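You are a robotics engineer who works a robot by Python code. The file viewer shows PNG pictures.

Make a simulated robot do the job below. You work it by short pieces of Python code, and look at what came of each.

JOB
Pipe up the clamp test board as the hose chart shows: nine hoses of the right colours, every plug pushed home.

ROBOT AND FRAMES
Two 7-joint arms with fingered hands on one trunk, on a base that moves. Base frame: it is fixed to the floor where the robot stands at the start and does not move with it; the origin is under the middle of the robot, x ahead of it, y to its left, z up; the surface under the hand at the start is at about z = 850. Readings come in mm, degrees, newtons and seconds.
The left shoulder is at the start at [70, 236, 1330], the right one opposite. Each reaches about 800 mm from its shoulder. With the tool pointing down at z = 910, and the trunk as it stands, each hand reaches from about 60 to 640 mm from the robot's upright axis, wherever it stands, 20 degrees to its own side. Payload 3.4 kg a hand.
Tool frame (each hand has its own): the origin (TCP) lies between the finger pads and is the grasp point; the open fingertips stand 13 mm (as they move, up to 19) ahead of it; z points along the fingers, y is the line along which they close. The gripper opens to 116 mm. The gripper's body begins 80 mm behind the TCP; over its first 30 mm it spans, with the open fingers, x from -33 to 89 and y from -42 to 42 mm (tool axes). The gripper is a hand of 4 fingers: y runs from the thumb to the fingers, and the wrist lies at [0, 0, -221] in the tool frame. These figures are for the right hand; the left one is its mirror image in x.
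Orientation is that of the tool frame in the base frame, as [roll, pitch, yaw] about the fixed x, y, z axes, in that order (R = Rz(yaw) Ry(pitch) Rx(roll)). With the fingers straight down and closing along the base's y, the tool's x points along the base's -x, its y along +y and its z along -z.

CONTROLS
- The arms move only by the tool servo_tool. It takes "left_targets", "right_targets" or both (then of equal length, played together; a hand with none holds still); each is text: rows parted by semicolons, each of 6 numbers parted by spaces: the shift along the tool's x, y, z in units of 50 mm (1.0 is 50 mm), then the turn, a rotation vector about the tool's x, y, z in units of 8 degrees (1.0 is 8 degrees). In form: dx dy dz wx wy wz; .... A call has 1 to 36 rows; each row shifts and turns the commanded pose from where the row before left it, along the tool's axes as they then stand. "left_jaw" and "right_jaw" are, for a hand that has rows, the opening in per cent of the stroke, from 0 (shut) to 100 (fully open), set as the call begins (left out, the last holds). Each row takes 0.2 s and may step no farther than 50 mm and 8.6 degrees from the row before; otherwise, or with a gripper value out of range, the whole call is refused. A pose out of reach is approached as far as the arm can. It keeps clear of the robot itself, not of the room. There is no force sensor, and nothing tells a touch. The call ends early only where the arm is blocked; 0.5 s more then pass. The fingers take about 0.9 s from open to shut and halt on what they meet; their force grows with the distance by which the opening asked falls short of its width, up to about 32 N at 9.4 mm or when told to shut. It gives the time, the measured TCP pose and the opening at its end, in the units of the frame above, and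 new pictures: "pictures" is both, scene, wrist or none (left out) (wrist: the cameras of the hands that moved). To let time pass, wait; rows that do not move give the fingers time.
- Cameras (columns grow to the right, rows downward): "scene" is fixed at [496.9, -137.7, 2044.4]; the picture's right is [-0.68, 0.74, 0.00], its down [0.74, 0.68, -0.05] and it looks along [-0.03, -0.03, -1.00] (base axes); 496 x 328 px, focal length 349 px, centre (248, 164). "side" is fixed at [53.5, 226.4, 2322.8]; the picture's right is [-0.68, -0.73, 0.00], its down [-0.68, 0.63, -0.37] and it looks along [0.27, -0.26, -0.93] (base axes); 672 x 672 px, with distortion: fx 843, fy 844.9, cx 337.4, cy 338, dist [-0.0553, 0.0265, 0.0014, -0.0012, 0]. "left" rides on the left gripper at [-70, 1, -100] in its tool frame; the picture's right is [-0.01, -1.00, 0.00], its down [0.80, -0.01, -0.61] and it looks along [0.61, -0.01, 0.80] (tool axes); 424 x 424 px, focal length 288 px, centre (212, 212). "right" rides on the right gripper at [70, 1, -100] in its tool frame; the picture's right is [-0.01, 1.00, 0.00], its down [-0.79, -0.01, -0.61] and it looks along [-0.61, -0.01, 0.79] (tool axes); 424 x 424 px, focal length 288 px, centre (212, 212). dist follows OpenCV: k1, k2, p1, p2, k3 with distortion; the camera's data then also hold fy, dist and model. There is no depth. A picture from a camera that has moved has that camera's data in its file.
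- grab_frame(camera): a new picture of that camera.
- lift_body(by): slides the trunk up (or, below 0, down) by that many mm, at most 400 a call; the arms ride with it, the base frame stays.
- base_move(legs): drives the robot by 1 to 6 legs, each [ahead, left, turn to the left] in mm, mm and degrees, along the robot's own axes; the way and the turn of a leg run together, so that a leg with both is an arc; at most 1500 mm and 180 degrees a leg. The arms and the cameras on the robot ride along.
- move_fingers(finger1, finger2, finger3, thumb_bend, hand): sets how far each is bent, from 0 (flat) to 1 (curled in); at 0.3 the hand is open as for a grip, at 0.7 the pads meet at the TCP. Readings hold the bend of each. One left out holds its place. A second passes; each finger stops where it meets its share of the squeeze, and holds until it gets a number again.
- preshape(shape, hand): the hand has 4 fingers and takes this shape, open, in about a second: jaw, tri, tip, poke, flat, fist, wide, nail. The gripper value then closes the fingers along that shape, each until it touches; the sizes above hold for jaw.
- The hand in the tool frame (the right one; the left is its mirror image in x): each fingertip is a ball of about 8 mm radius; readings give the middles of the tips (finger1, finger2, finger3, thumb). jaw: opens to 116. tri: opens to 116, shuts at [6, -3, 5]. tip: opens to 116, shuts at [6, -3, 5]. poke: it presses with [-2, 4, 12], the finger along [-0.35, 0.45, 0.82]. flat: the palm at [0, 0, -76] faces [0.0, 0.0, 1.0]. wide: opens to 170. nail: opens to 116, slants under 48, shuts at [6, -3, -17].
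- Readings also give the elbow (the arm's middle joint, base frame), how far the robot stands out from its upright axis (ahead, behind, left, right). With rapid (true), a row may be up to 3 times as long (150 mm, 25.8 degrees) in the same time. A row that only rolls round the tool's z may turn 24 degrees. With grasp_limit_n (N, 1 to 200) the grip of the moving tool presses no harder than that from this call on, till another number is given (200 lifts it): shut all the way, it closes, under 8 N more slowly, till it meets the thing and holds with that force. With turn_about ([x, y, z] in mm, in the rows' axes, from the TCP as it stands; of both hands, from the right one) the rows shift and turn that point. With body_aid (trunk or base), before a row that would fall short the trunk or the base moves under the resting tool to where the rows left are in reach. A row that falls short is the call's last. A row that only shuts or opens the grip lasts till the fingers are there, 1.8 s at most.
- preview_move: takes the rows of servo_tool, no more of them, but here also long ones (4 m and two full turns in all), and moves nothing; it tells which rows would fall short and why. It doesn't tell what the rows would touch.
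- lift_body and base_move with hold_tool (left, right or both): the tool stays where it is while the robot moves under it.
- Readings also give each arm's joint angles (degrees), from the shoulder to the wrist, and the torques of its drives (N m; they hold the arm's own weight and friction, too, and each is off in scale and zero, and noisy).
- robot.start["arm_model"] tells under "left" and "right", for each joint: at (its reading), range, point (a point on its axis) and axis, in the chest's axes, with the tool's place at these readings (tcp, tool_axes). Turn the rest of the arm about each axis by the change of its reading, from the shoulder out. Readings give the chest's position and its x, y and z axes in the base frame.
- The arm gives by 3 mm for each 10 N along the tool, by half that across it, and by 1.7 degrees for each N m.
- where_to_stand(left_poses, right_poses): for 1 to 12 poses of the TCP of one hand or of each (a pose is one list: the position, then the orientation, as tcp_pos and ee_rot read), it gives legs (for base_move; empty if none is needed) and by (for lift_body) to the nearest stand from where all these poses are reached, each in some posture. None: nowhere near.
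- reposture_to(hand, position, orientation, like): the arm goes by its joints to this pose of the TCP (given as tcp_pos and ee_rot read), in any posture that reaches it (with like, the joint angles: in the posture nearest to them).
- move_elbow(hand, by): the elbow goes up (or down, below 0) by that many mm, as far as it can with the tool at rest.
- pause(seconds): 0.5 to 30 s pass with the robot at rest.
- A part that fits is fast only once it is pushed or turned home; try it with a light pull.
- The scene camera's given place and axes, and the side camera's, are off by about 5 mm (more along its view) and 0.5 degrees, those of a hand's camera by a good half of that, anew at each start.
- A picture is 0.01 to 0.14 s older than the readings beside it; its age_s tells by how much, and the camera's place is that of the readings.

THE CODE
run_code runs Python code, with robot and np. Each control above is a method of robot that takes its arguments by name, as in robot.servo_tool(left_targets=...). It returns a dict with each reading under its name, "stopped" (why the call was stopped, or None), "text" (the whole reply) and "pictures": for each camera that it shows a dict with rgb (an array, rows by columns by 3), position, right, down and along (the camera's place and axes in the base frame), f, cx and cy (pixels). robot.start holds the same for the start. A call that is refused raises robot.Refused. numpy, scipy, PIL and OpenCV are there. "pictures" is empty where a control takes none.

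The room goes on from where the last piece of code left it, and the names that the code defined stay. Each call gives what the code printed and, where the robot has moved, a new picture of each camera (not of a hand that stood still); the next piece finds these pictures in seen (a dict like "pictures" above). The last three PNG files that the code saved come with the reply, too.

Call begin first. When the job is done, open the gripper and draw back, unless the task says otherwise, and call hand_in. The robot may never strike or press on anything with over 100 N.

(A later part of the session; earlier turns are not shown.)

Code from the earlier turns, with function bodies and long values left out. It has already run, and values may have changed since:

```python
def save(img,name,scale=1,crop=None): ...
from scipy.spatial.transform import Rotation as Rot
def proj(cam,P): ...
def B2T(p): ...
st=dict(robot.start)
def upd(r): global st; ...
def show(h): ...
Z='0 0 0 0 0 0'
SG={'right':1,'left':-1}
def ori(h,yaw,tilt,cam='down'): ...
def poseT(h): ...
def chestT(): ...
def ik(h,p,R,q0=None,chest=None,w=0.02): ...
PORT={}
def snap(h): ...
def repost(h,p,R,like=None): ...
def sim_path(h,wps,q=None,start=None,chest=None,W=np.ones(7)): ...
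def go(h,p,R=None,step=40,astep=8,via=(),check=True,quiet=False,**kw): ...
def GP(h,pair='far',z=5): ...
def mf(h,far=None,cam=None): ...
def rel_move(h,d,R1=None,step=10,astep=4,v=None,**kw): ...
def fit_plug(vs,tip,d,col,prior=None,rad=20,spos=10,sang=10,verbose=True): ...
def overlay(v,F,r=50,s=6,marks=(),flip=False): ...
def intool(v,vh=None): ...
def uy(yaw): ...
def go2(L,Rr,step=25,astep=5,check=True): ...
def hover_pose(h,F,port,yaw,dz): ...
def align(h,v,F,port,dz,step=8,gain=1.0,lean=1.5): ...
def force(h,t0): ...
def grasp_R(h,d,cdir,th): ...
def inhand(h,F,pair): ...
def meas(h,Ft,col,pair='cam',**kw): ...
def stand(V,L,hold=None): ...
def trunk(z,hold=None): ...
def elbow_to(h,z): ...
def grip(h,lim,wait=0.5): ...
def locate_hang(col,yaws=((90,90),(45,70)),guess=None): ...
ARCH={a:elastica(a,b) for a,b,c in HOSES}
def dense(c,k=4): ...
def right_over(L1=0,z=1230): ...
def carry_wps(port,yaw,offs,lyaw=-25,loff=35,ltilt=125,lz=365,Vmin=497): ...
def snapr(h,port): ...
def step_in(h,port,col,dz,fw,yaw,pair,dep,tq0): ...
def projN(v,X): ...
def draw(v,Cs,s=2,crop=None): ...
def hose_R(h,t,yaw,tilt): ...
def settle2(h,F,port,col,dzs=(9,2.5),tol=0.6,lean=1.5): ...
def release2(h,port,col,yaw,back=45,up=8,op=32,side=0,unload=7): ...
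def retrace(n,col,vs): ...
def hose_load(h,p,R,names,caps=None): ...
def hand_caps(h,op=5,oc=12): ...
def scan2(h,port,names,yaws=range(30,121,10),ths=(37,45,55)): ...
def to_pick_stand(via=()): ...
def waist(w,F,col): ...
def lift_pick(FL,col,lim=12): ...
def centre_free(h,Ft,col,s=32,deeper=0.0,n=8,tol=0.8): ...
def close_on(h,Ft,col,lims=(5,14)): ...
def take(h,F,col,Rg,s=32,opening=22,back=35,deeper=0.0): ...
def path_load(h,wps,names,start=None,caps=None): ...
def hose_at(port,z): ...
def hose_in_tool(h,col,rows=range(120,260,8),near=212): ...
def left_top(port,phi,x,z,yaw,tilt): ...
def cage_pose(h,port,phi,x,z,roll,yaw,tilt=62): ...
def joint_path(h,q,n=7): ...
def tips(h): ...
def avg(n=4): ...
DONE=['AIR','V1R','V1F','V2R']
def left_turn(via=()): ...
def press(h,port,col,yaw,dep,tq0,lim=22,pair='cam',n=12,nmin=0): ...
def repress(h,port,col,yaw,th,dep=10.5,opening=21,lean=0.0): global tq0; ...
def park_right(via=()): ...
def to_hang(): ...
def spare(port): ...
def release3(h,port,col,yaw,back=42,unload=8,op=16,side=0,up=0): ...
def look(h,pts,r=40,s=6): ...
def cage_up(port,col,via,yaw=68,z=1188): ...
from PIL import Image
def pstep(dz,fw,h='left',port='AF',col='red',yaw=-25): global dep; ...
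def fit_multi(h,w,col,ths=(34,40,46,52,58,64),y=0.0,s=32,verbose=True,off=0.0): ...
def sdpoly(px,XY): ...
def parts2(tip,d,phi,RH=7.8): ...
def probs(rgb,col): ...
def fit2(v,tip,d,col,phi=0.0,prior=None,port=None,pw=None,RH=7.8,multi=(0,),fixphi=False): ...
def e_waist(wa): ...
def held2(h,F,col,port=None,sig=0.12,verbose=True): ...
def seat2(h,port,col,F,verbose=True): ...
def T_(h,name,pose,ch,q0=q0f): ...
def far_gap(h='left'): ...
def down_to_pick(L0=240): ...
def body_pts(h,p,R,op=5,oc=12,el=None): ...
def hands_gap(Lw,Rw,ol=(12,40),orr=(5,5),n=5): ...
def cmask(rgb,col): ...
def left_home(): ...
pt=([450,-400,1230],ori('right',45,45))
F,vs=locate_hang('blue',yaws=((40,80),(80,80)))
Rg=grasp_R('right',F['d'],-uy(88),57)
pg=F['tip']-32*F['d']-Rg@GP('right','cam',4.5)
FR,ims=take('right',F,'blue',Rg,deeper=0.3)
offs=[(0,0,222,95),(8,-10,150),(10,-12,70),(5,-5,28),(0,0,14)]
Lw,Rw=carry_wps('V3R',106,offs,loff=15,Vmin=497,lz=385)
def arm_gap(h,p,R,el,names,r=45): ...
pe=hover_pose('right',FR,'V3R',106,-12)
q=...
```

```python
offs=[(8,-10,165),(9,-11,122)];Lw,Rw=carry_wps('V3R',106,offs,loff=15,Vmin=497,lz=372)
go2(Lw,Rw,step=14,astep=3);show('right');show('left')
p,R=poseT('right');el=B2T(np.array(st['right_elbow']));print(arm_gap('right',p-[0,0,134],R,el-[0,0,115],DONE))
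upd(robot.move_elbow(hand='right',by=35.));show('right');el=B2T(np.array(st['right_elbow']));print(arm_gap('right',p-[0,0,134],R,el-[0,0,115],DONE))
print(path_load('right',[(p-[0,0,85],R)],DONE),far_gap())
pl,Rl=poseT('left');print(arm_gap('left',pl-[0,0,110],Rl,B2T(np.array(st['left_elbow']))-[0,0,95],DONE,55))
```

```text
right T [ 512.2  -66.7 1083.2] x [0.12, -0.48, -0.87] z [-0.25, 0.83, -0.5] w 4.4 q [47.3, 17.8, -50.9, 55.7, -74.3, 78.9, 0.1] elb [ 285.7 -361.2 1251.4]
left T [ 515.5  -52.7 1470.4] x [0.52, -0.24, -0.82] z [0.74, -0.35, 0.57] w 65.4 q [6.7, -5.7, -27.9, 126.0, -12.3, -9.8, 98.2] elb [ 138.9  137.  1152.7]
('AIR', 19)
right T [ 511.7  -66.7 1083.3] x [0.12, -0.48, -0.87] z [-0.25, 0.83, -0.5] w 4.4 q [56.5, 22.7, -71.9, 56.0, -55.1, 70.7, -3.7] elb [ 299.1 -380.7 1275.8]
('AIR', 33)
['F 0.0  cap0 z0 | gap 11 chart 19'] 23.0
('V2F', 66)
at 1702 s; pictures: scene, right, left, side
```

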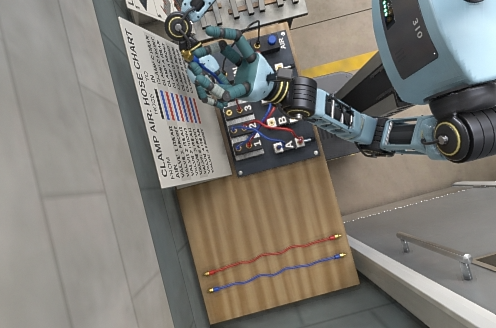

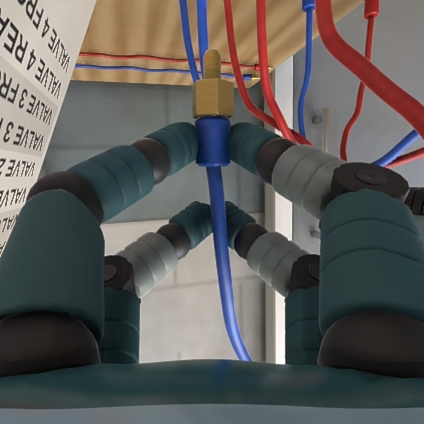

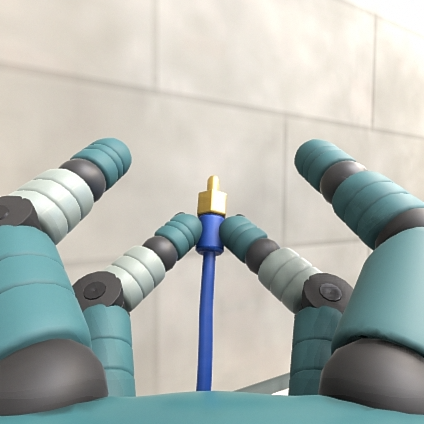

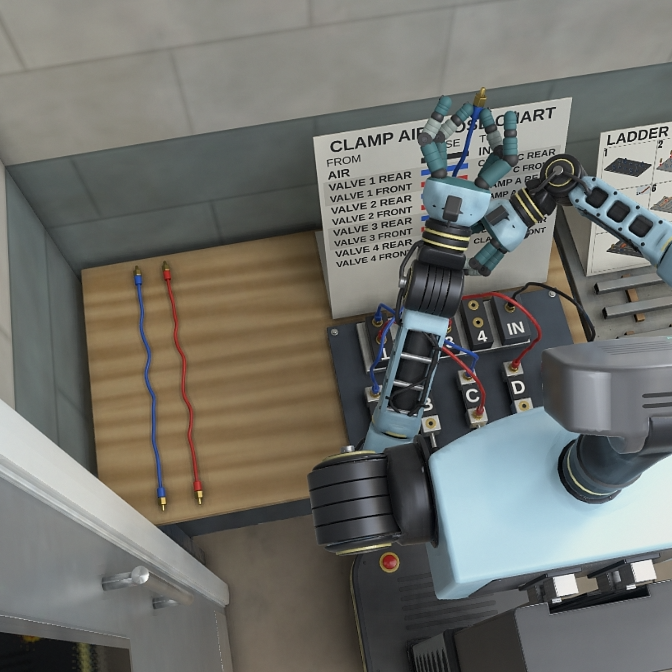

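```python
Lw,Rw=carry_wps('V3R',103,[(9,-9,120)],loff=15,Vmin=497,lz=375);go2(Lw,Rw,step=10,astep=3)
upd(robot.lift_body(by=-45.));upd(robot.lift_body(by=-38.));show('right');show('left');print(chestT()[0],far_gap(),'spare',spare('V3R'))
w,FR=meas('right',FR,'blue',sang=3);save(overlay(intool(w),FR,60,5,flip=True),'a.png')
```

```text
right T [507.2 -70.5 999.7] x [0.1, -0.48, -0.87] z [-0.22, 0.84, -0.49] w 4.3 q [56.4, 25.8, -74.5, 60.0, -52.3, 66.6, -3.3] elb [ 292.4 -391.6 1200.7]
left T [ 514.3  -53.9 1389. ] x [0.53, -0.24, -0.82] z [0.74, -0.34, 0.58] w 65.4 q [6.5, -6.3, -28.2, 125.8, -14.6, -9.3, 99.4] elb [ 135.7  132.7 1069.5]
[  12.6  -60.2 1334. ] 23.0 spare -26.54169672684293
  in hand: s 31.8  beyond pads -3.8  y 0.5  th 62.0  side lean -0.6  width 4.3 sc [1.2]
     hex 24
at 1706 s; pictures: scene, right, left, side, a.png
```

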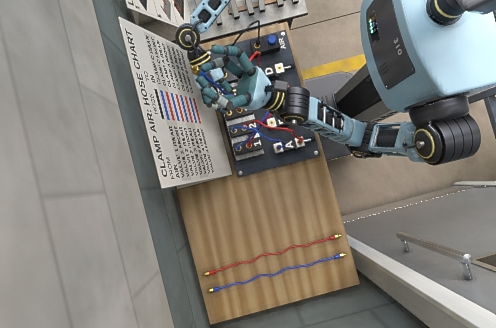

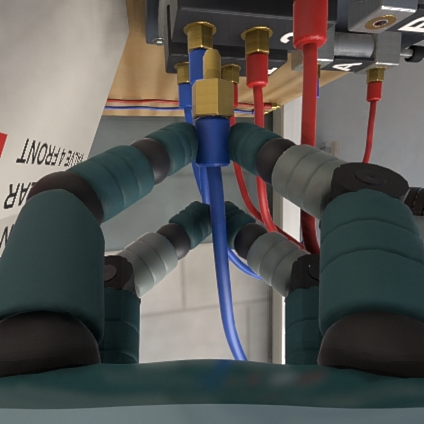

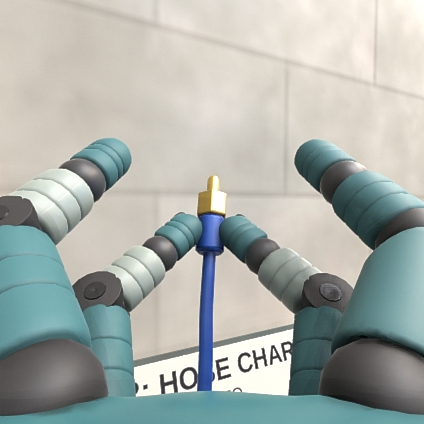

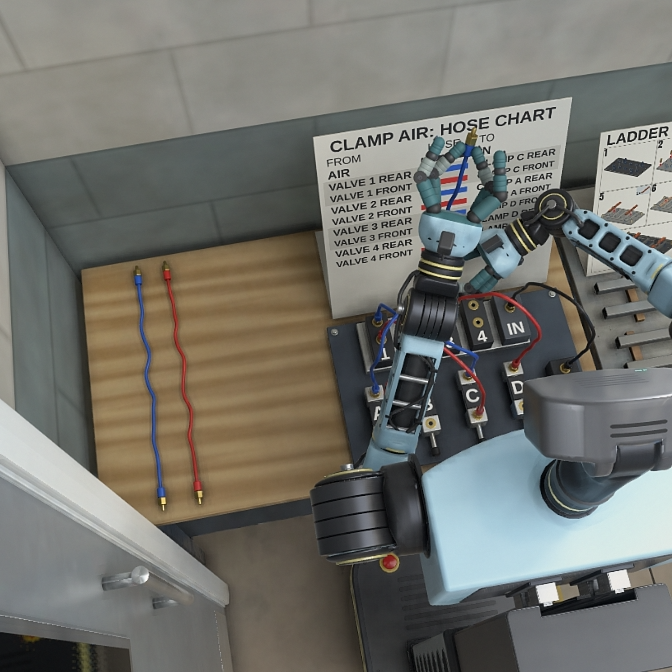

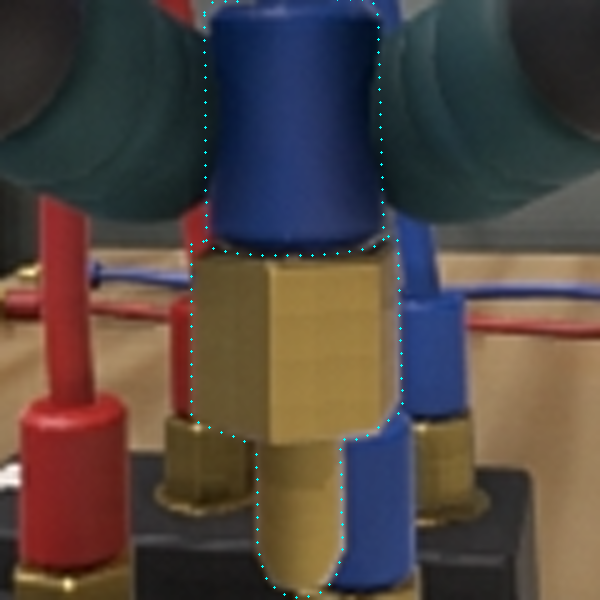

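```python
th=np.radians(60.2);FR['d']=np.array([np.sin(th),-0.015,np.cos(th)]);FR['tip']=GP('right','cam',4.3)+[0,1.2,0]+31.7*FR['d']+1.1*np.array([np.cos(th),0,-np.sin(th)])
pl,Rl=poseT('left');p1,R1=hover_pose('right',FR,'V3R',103,12);p1=p1-2*uy(193)
go2([(pl+[-6,0,-33],Rl)],[(p1,R1)],step=6,astep=3);print('spare',spare('V3R'),far_gap())
w,F1=meas('right',FR,'blue',sang=2);v,F2=held2('right',FR,'blue','V3R')
save(np.hstack([overlay(intool(w),F1,70,5,flip=True),overlay(intool(v),F2,70,5,[proj(v,PORT['V3R'])],flip=True)]),'a.png')
```

```text
spare 8.14164718513888 23.0
  in hand: s 32.3  beyond pads -3.8  y 0.4  th 61.6  side lean -1.1  width 4.1 sc [1.28]
     hex 22
waist 11.4 ring [ 0.2 -0.2]  in hand: s 33.1  beyond pads -1.3  y 0.8  th 64.0  side lean 0.3  width 4.1 sc [392.7]
     tip-port [ 3.6 -2.3  9.9] lean [ 0.1 -4.2]
at 1708 s; pictures: scene, right, left, side, a.png
```

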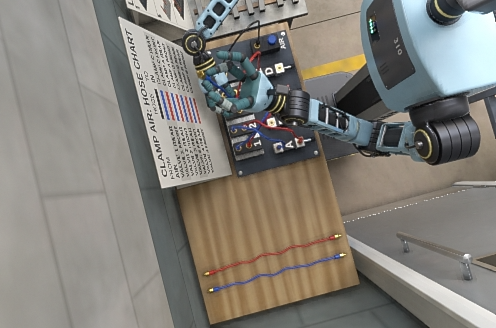

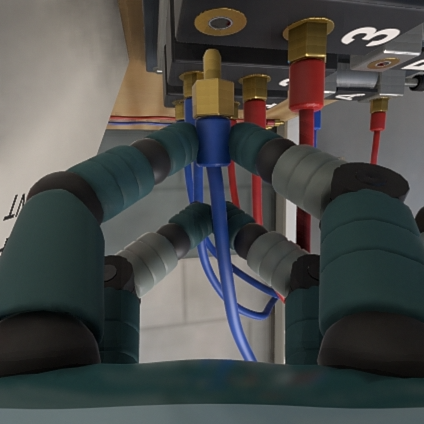

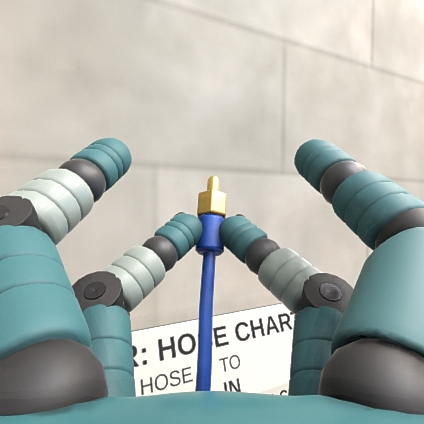

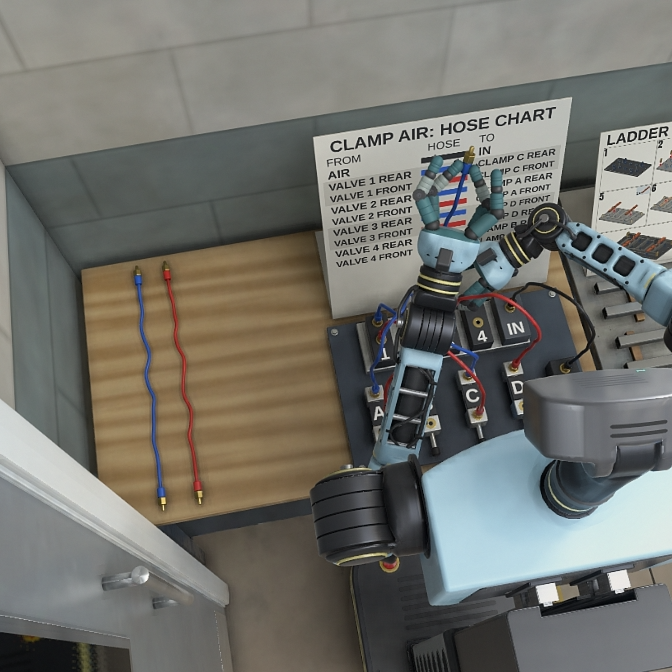

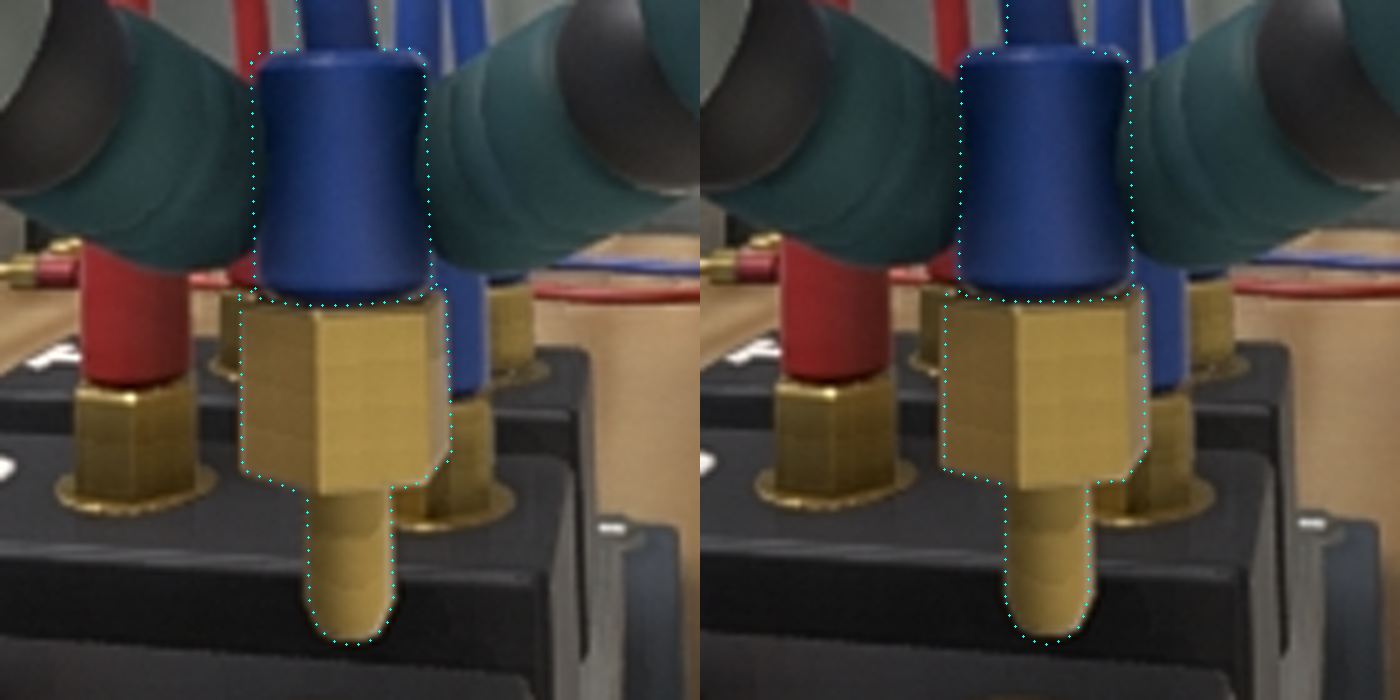

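```python
def held3(h,F,col,port,e=None,sig=0.7,verbose=True):
    "edge fit with the pads as a prior on the distance"
    v=snapr(h,port);gp=GP(h,'cam',4.2)
    if e is None: e=e_waist(waist(v,F,col))
    def pr(t,d):
        w_=gp-t;o=w_-(w_@d)*d;return np.r_[(o@np.array([d[2]*SG[h],0,-d[0]*SG[h]])-e)/sig]
    F=fit_plug([intool(v)],F['tip'],F['d'],col,pr,rad=4,spos=3,sang=2.5);F['wt']=v['p']+v['R']@F['tip'];F['wd']=v['R']@F['d']
    if verbose: print('ring',v['ring'],'tip-port',F['wt']-PORT[port],'lean',np.degrees(F['wd'][:2]),end='');inhand(h,F,'cam')
    return v,F
v,FR=held3('right',F1,'blue','V3R',e=-1.8)
for dz in (6,2.5,2.5):
    align('right',v,FR,'V3R',dz,gain=0.8,lean=2.0);v,FR=held3('right',FR,'blue','V3R',e=-1.8)
    if dz<3 and np.linalg.norm((FR['wt']-PORT['V3R'])[:2])<0.9: break
ims=[overlay(intool(v),FR,55,4,[proj(v,PORT['V3R'])],flip=True)]
tq0=st['right_joint torques'];dep=-(FR['wt']-PORT['V3R'])[2]
for i in range(3):
    dep,o,f,im=step_in('right','V3R','blue',3.2,0,103,'cam',dep,tq0);ims.append(im)
save(np.hstack(ims),'a.png')
```

```text
ring [ 0.2 -0.2] tip-port [ 4.1 -2.9 10.4] lean [ 1.1 -2.9]  in hand: s 32.6  beyond pads -2.8  y 0.4  th 62.9  side lean -0.9  width 4.1 sc [1.27]
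ring [0.3 0.1] tip-port [ 1.3 -1.3  7.2] lean [-0.1 -1.1]  in hand: s 32.7  beyond pads -2.5  y 0.4  th 64.0  side lean -1.0  width 4.1 sc [1.29]
ring [-0.5  0.7] tip-port [-0.6 -1.4  1.1] lean [ 0.1 -3.3]  in hand: s 33.0  beyond pads -2.0  y 0.4  th 66.3  side lean -0.6  width 4.1 sc [1.31]
ring [ 0.8 -2.5] tip-port [-0.8  2.8  2.5] lean [ 0.3 -0.9]  in hand: s 33.1  beyond pads -1.9  y 0.4  th 66.9  side lean -0.7  width 4.1 sc [1.31]
  depth 0.3 F [-0.6  0.2 -0. ] gap 23.0   in hand: s 33.0  beyond pads -2.9  y 0.6  th 66.8  side lean -0.3  width 4.1 sc []
  depth 1.7 F [-0.4 -1.   3.9] gap 23.0   in hand: s 32.5  beyond pads -3.8  y 0.6  th 67.3  side lean -0.5  width 4.2 sc []
  depth 4.8 F [1.3 0.5 4.2] gap 23.0 NORING  in hand: s 32.1  beyond pads -2.1  y 0.6  th 66.5  side lean -0.7  width 4.2 sc []
at 1713 s; pictures: scene, right, side, a.png
```

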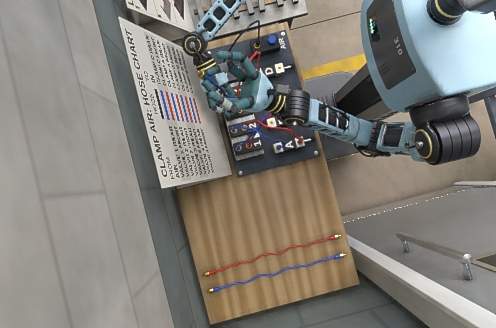

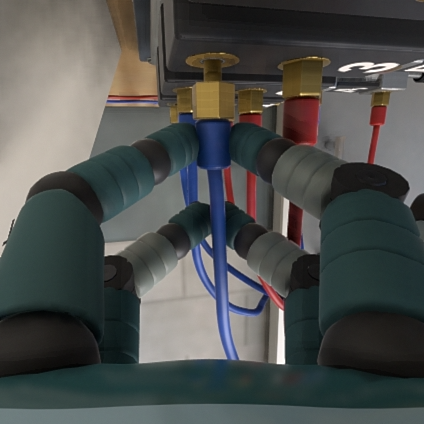

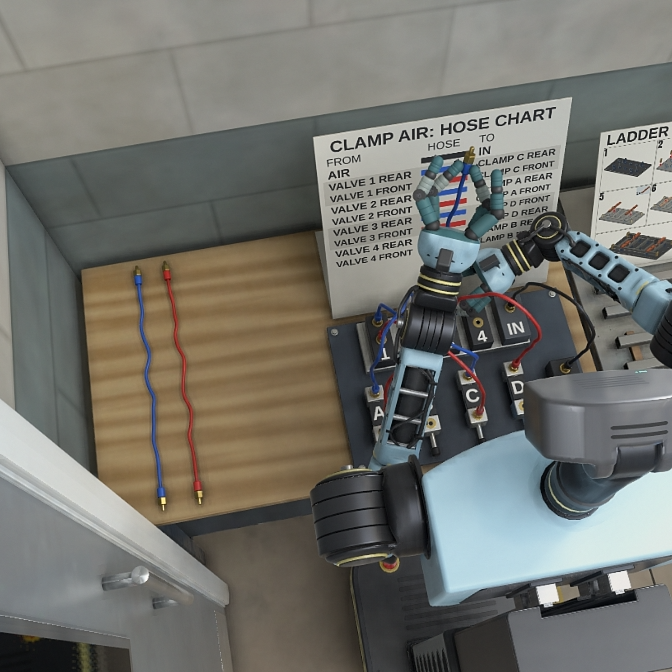

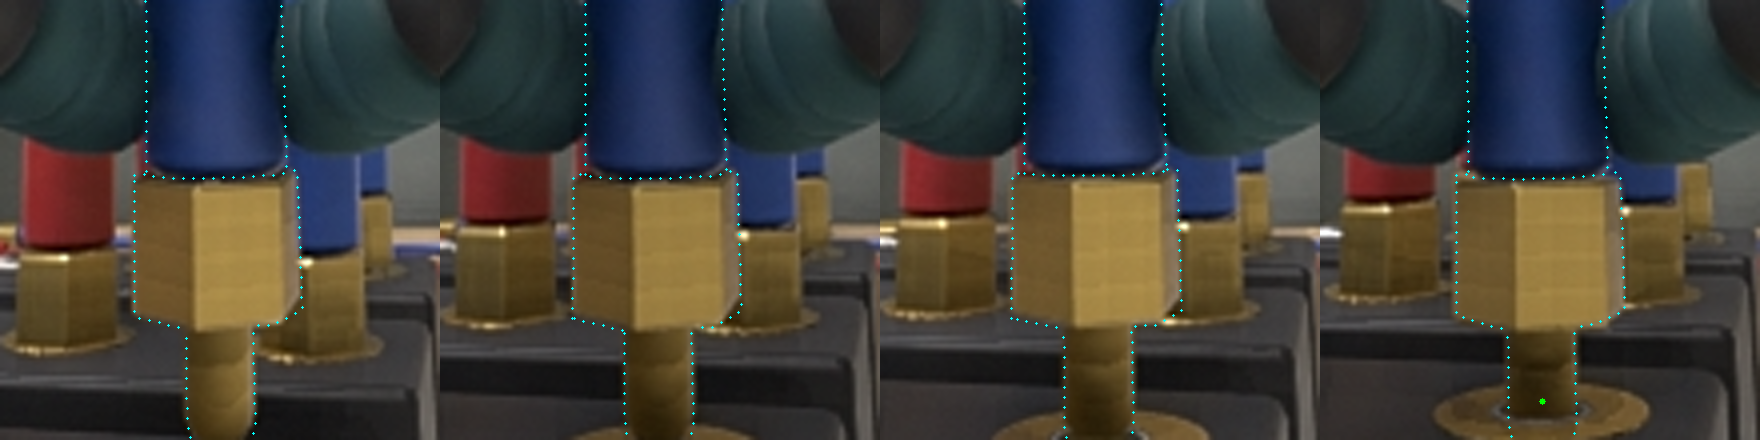

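```python
ims=[];upd(robot.servo_tool(right_targets=Z,grasp_limit_n=17))
for i in range(2):
    dep,o,f,im=step_in('right','V3R','blue',2.5,0,103,'cam',dep,tq0);ims.append(im)
save(np.hstack(ims),'a.png');v=snap('right');save(v['rgb'][20:140,150:350][::-1,::-1],'b.png',6)
```

```text
depth 5.5 F [-0.3 -1.8  8.4] gap 22.7   in hand: s 31.6  beyond pads -1.1  y 0.4  th 66.0  side lean -1.9  width 5.0 sc []
  depth 6.7 F [ 0.4 -1.4 11.7] gap 22.7   in hand: s 31.4  beyond pads -1.5  y 0.8  th 66.3  side lean -1.3  width 5.3 sc []
at 1716 s; pictures: scene, right, side, a.png, b.png
```

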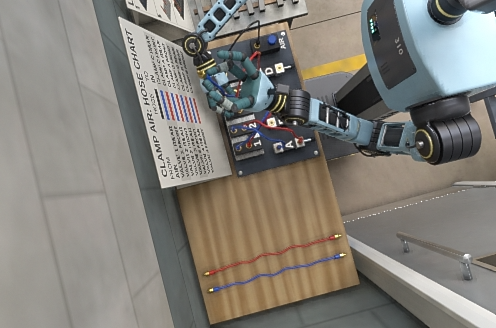

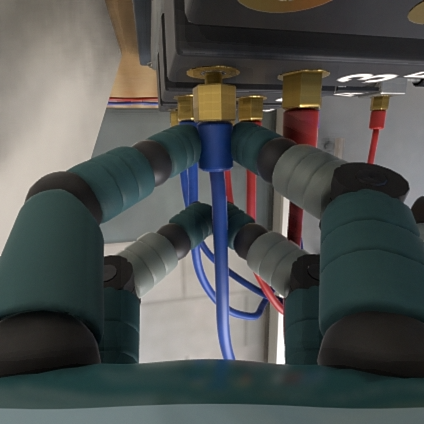

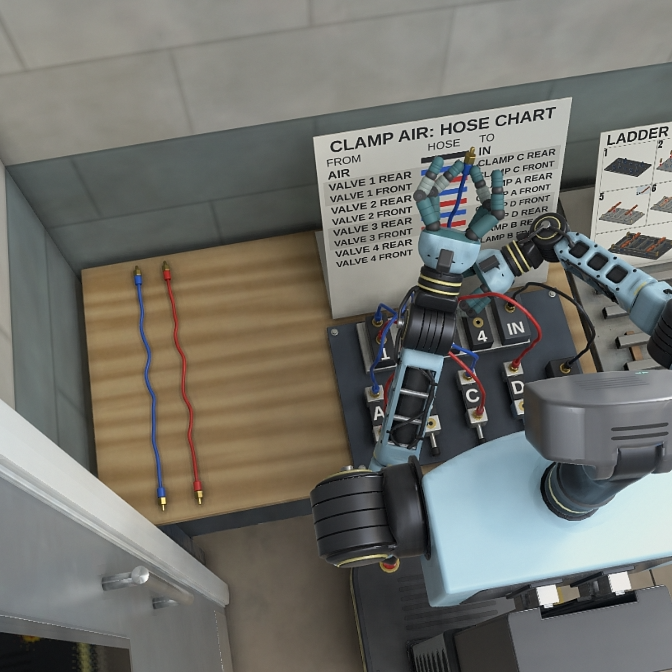

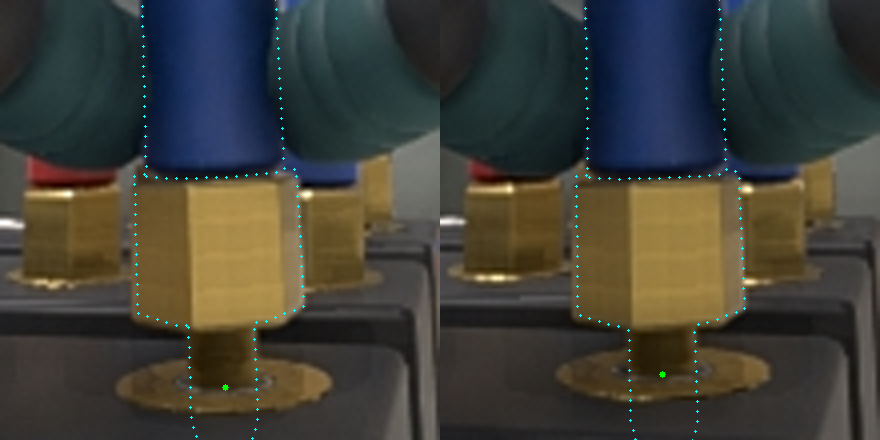

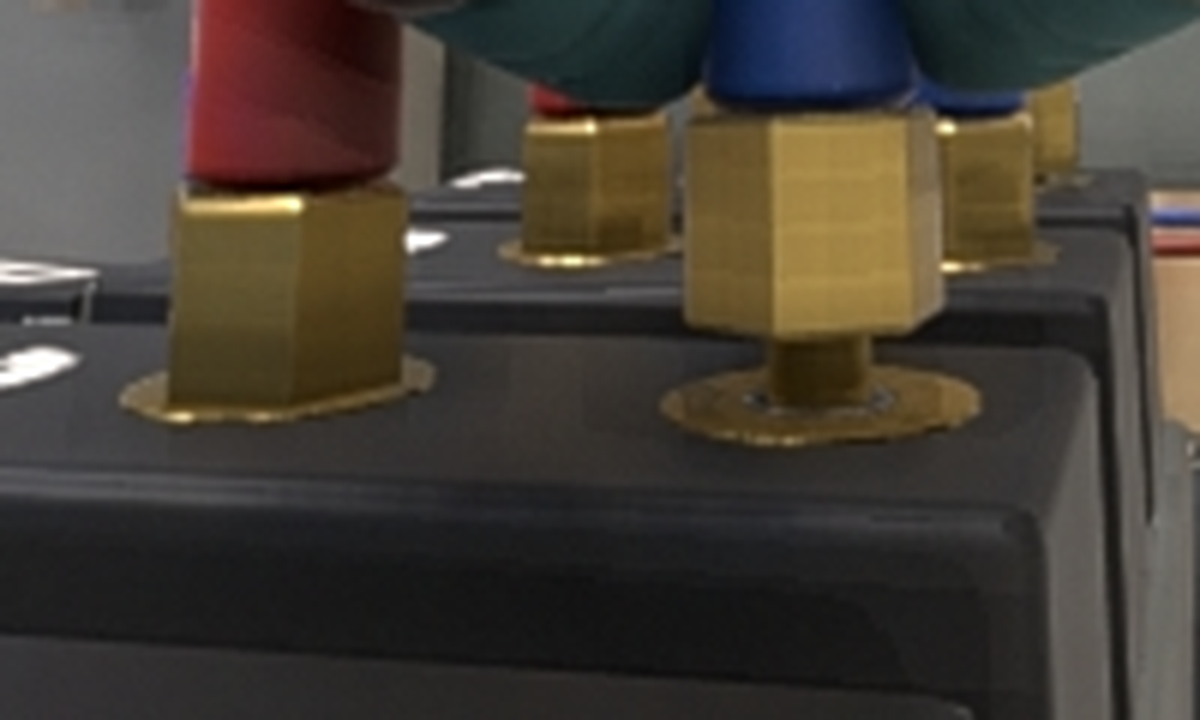

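```python
def pivot(h,deg,pair='cam'):
    p,R=poseT(h);g=GP(h,pair,4);R1=R@Rot.from_rotvec([0,np.radians(deg)*SG[h],0]).as_matrix();rel_move(h,R@g-R1@g,R1,astep=1.5,step=2)
    print('tilt',np.degrees(np.arccos(-R[2,2])).round(1),'->',np.degrees(np.arccos(-poseT(h)[1][2,2])).round(1))
p,R=poseT('right');R1=R@Rot.from_rotvec([0,np.radians(7),0]).as_matrix();print(np.degrees(np.arccos(-R1[2,2])))
assert -R1[2,2]>-R[2,2]
f0=force('right',tq0);t_=np.array(st['right_joint torques']);pivot('right',7);tq0=np.array(tq0)+np.array(st['right_joint torques'])-t_
dep,ims=press('right','V3R','blue',103,dep,tq0);save(np.hstack(ims[-3:]),'a.png');print(spare('V3R'),far_gap())
```

```text
59.0049728629859
tilt 66.0 -> 59.4
  depth 7.0 F [-0.1 -2.7 16.6] gap 21.8   in hand: s 30.5  beyond pads -3.8  y 0.5  th 60.7  side lean -1.8  width 5.2 sc []
  depth 10.3 F [-0.1 -2.  15.2] gap 21.8   in hand: s 29.9  beyond pads -4.8  y 0.7  th 59.6  side lean -1.3  width 5.2 sc []
  depth 10.7 F [-1.4 -4.3 21.1] gap 21.8   in hand: s 30.1  beyond pads -2.5  y 0.6  th 60.0  side lean -1.5  width 5.2 sc []
  depth 12.3 F [ 0.  -4.6 24.6] gap 21.6 NORING  in hand: s 29.8  beyond pads -1.9  y 0.8  th 59.8  side lean -1.4  width 5.2 sc []
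  depth 11.4 F [ 0.9 -5.7 28.4] gap 21.5   in hand: s 29.0  beyond pads -1.6  y 1.2  th 59.6  side lean -1.0  width 5.5 sc []
7.230822105140078 23.0
at 1721 s; pictures: scene, right, side, a.png
```

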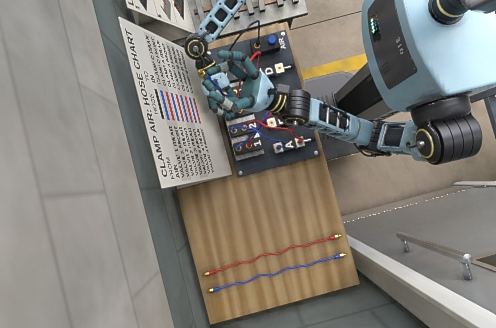

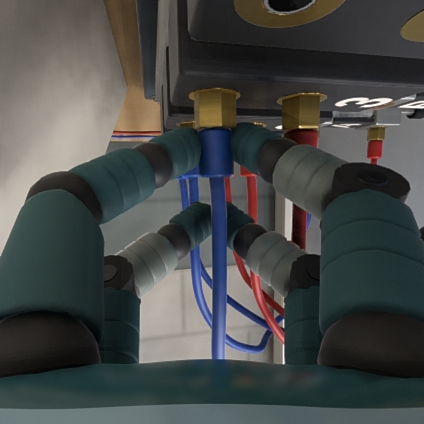

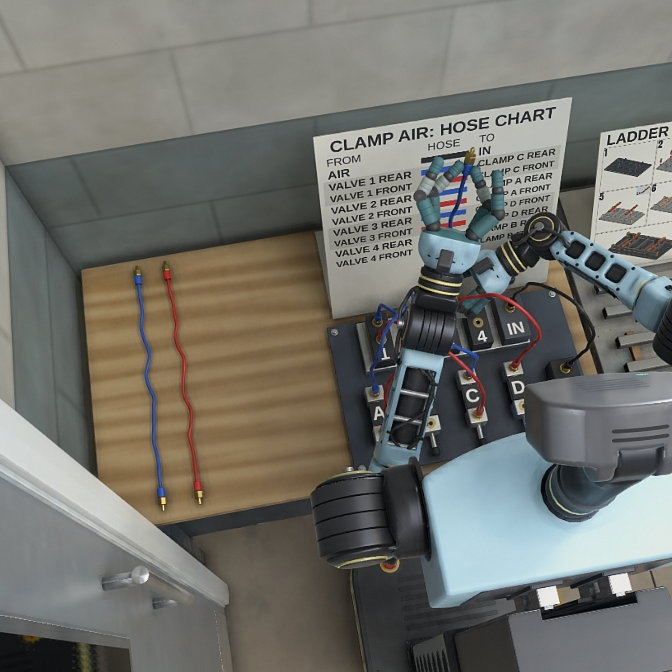

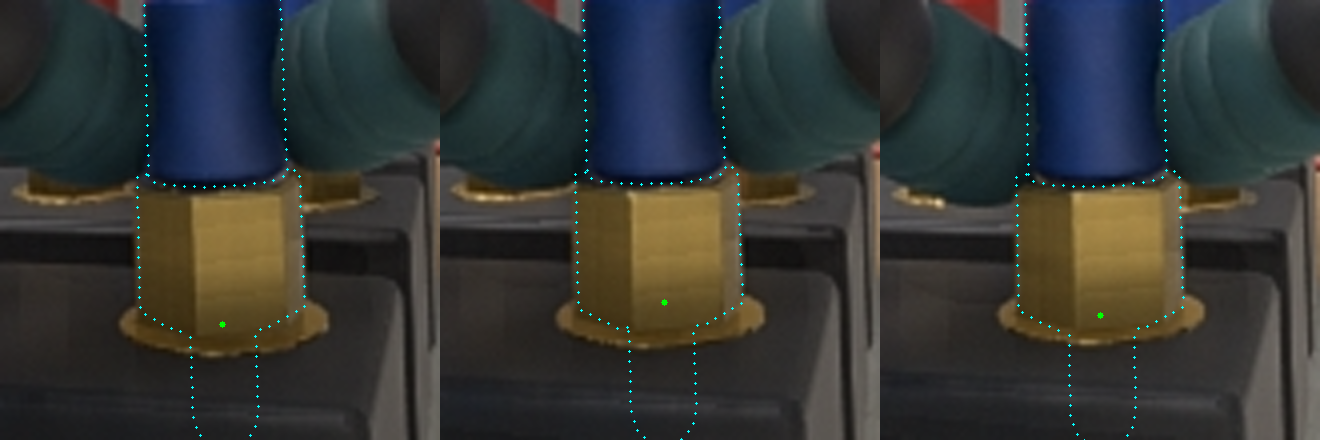

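```python
rel_move('left',[0,0,-4],step=4);rel_move('right',[0,0,9],step=3)
upd(robot.servo_tool(right_targets=Z,right_jaw=15,grasp_limit_n=200));print(st['right_fingertips'])
p,R=poseT('right');wps=[(p-16*uy(105),R),(p-36*uy(103)+[0,0,12],R)]
print(path_load('right',wps,DONE,caps=hand_caps('right',16,17)))
go('right',*wps[-1],via=wps[:-1],step=6)
ims=look('right',[('V3R','blue'),('V3F','red')],r=40,s=8);save(np.hstack(ims),'a.png');print(spare('V3R'),far_gap())
```

```text
[[18.8, 16.9, 4.3], [-19.5, 17.8, 5.3], [-18.7, -16.6, 4.8], [18.1, -17.7, 4.5]]
['F 0.9 V3F cap7 z968 | gap -1 chart 10', 'F 0.0  cap0 z0 | gap 5 chart 10']
  (no ring)
V3R 11.2
  (no ring)
V3F 11.2
11.484085049682108 23.0
at 1728 s; pictures: scene, right, left, side, a.png
```

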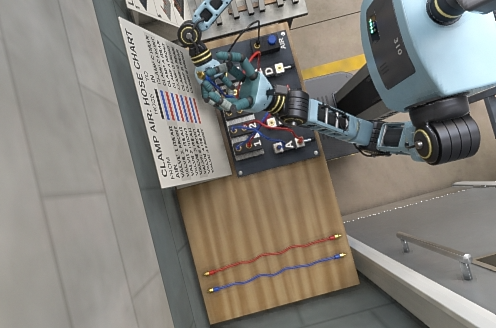

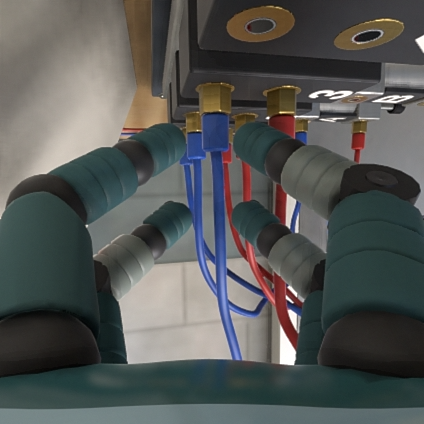

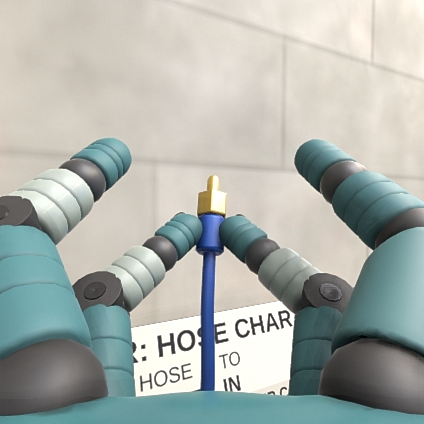

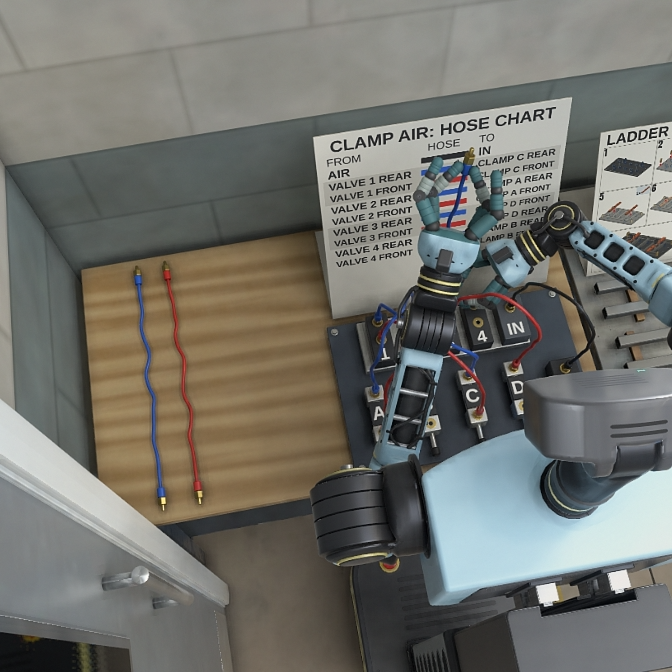

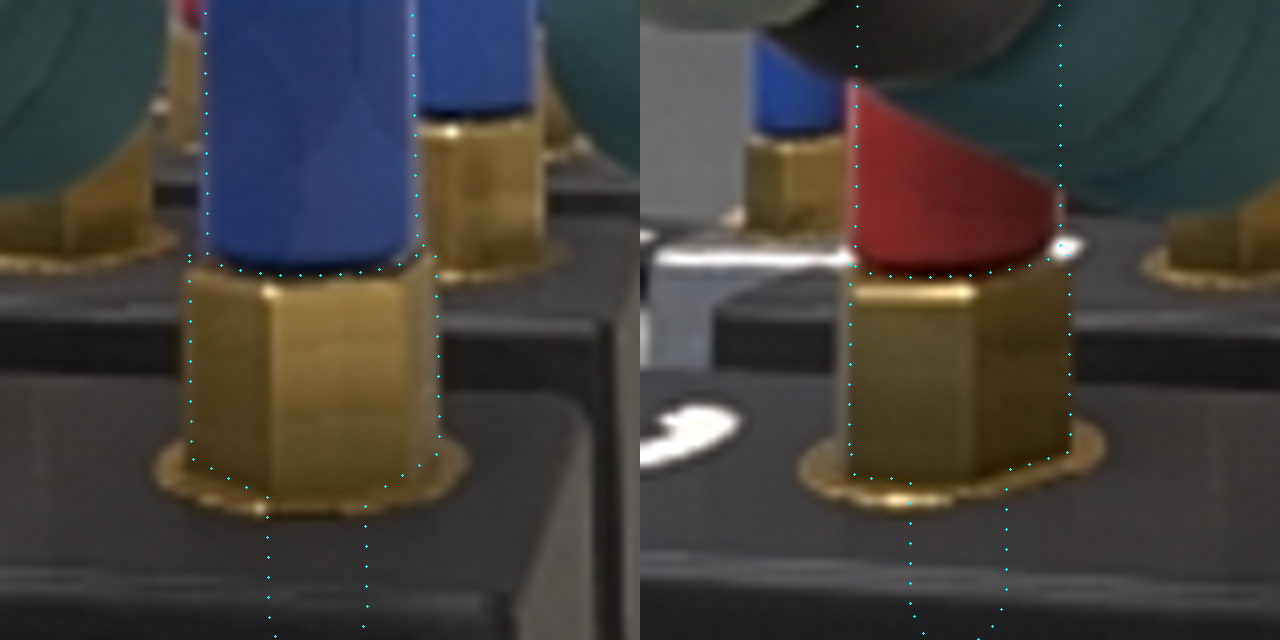

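```python
p,R=poseT('right');via=[(p+[6,-10,60],ori('right',102,58)),(p+[6,-18,150],ori('right',98,58)),([508,-125,1185],ori('right',92,64))]
c=cage_up('V3R','blue',via,yaw=90,z=1192);print('left gap',far_gap())
```

```text
F 0.0  cap0 z0 | gap 7 chart 13
F 0.0  cap0 z0 | gap 20 chart 31
F 0.0  cap0 z0 | gap 43 chart 67
F 0.0  cap0 z0 | gap 91 chart 98
  jaw 50 57.3 [0.51, 0.5, 0.51, 0.5] [[19.1, 35.8, 4.8], [-19.1, 36.8, 4.0], [-19.2, -35.7, 4.4], [17.9, -36.6, 5.5]]
[-30.4  36.8  97.9]
[-4.9 -2.4 50.6]
[  4.5   0.1 -31.6]
right T [ 475.8    1.4 1163. ] x [-0.0, -0.38, -0.93] z [-0.01, 0.93, -0.38] w 57.3 q [64.1, 37.7, -73.3, 99.2, -59.9, 41.2, 34.4] elb [ 288.2 -444.9 1239.5]
left gap 23.0
at 1737 s; pictures: scene, right, side
```

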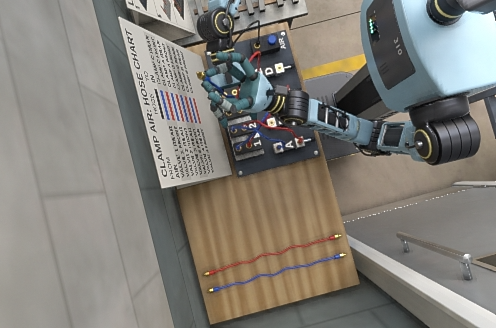

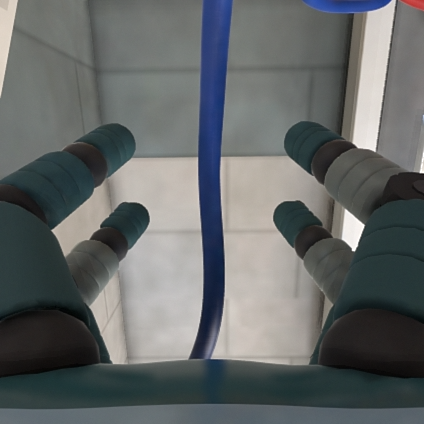

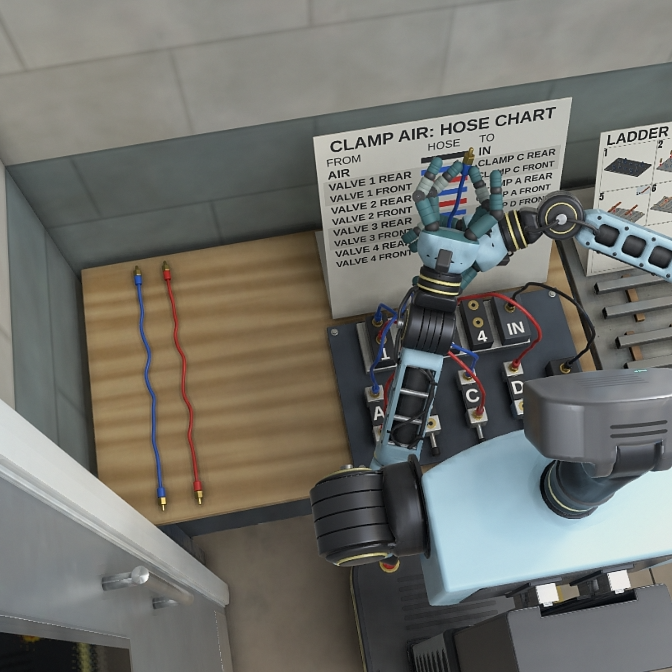

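```python
grip('right',10,0)
p,R=poseT('right');go('right',p+[8,-36,8],None,step=12)
rel_move('left',[-4,0,-5],step=5)
trunk(1405,'both');stand(-110,-110,'both');elbow_to('left',1180);show('left');show('right');print('left gap',far_gap(),'spare',spare('V3R'))
phi=203
Lw=[left_top('V3R',phi,75,368,-22,122),left_top('V3R',phi,165,292,-15,108)]
Rw=[cage_pose('right','V3R',phi,25,238,8,95,66),cage_pose('right','V3R',phi,66,222,38,100,60)]
print(hands_gap(Lw,Rw));print(path_load('left',Lw,DONE,caps=hand_caps('left',12,40)),path_load('right',Rw+[cage_pose('right','V3R',200,92,205,72,102,47)],DONE,caps=hand_caps('right',5,5)));o=sim_path('left',Lw);print(o[-1][0],o[-1][1])
```

```text
grip 10 [0.71, 0.72, 0.71, 0.7] [[19.0, 6.0, 4.7], [-19.5, 4.1, 5.0], [-19.6, -6.8, 5.1], [18.0, -5.3, 4.9]]
stand [-108.5 -108.  1404.2]
left T [ 504.1  -51.  1346.5] x [0.52, -0.24, -0.82] z [0.74, -0.34, 0.58] w 65.4 q [24.3, 18.6, -36.4, 95.3, 56.5, 24.9, 57.5] elb [  90.   198.9 1170.9]
right T [ 485.3  -31.3 1170.8] x [0.0, -0.38, -0.93] z [0.0, 0.93, -0.38] w 0.3 q [66.1, 9.6, -68.5, 43.5, -50.6, 59.8, 6.0] elb [ 209.2 -365.5 1304.3]
left gap 23.0 spare 16.528274627372923
[52, 60]
['F 0.0  cap0 z0 | gap 99 chart 187', 'F 0.0  cap0 z0 | gap 99 chart 258'] ['F 0.0  cap0 z0 | gap 63 chart 122', 'F 0.0  cap0 z0 | gap 33 chart 123', 'F 0.0  cap0 z0 | gap 22 chart 129']
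[-21.5  -4.4 -38.  117.6  52.   17.3  16.8] [-118.5   90.3 1143.3]
at 1750 s; pictures: scene, right, left, side
```

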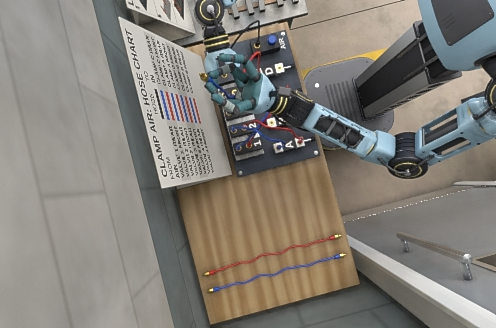

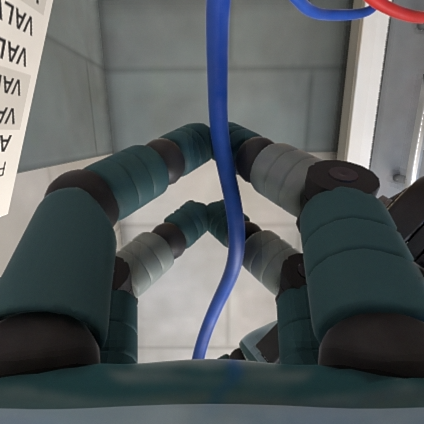

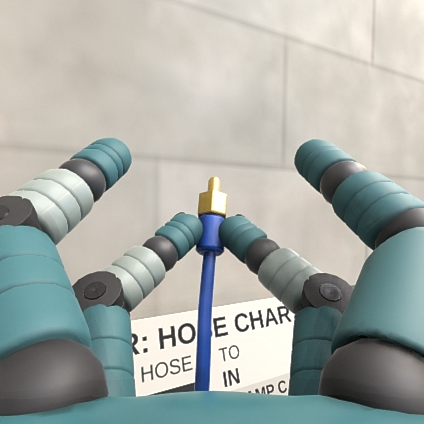

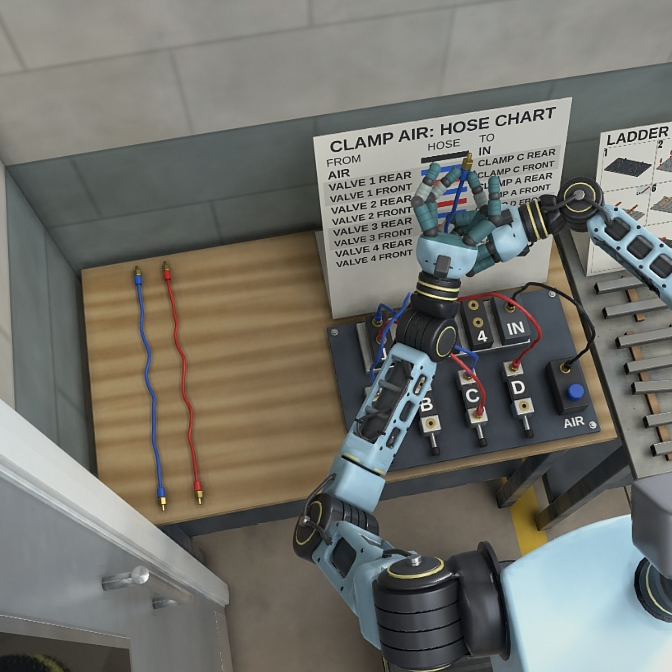

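```python
go2(Lw,Rw,step=14,astep=4);show('left');show('right');print('left gap',far_gap())
```

```text
left T [ 336.5 -131.1 1250.4] x [0.3, -0.08, -0.95] z [0.92, -0.25, 0.31] w 65.4 q [-22.1, -4.2, -38.0, 118.2, 50.7, 17.3, 17.9] elb [-118.8   89.7 1143.8]
right T [ 434.9  -82.8 1154.6] x [0.67, -0.28, -0.69] z [-0.15, 0.85, -0.5] w 0.3 q [64.2, 19.3, -68.4, 56.5, -57.8, 68.7, -29.3] elb [ 198.5 -412.1 1298.2]
left gap 22.0
at 1756 s; pictures: scene, right, left, side
```

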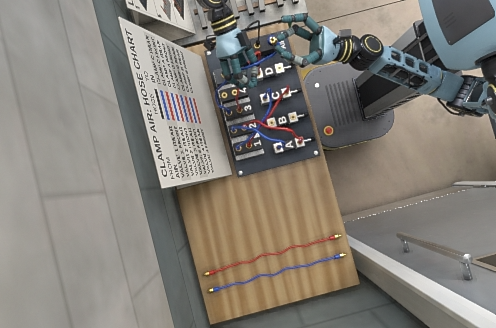

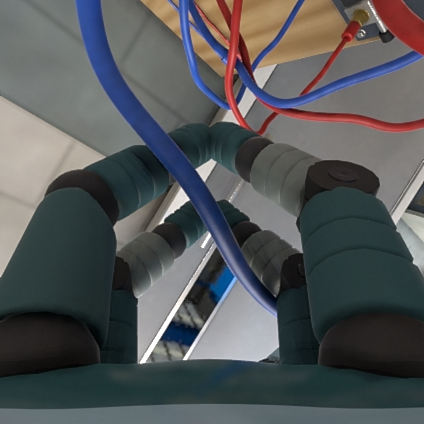

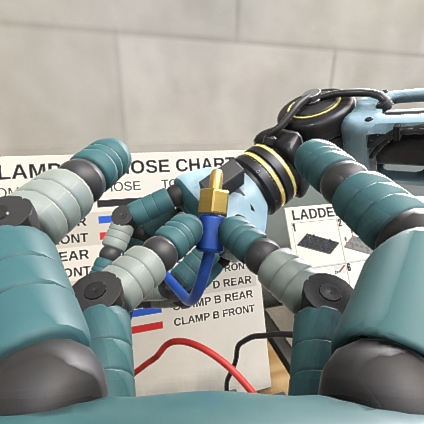

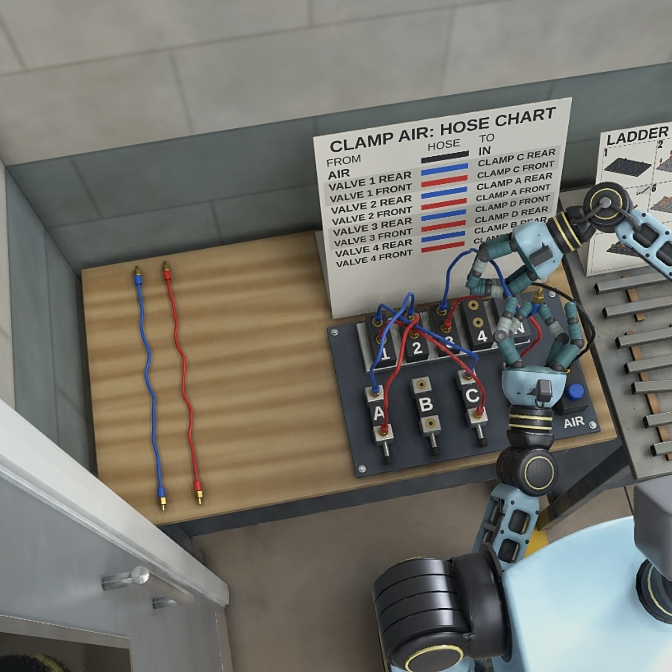

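```python
mf('left',far=0.52);upd(robot.pause(seconds=2));va=snap('left')
wps=[([325,-60,1275],ori('left',-20,108,'up')),([390,90,1230],ori('left',-12,95,'up')),([470,185,1175],ori('left',0,72,'up'))]
pr,Rr=poseT('right');print(hands_gap(wps,[(pr,Rr)]*3,ol=(35,40)))
Image.fromarray(va['rgb']).resize((848,848),Image.BICUBIC).save('a.png')
```

```text
fingers [0.48, 0.53, 0.53, 0.48] [[-18.5, 39.2, 5.8], [19.0, 32.8, 5.1], [18.7, -32.7, 5.7], [-19.9, -40.5, 5.4]]
[72, 94, 132]
at 1762 s; pictures: scene, side, a.png
```

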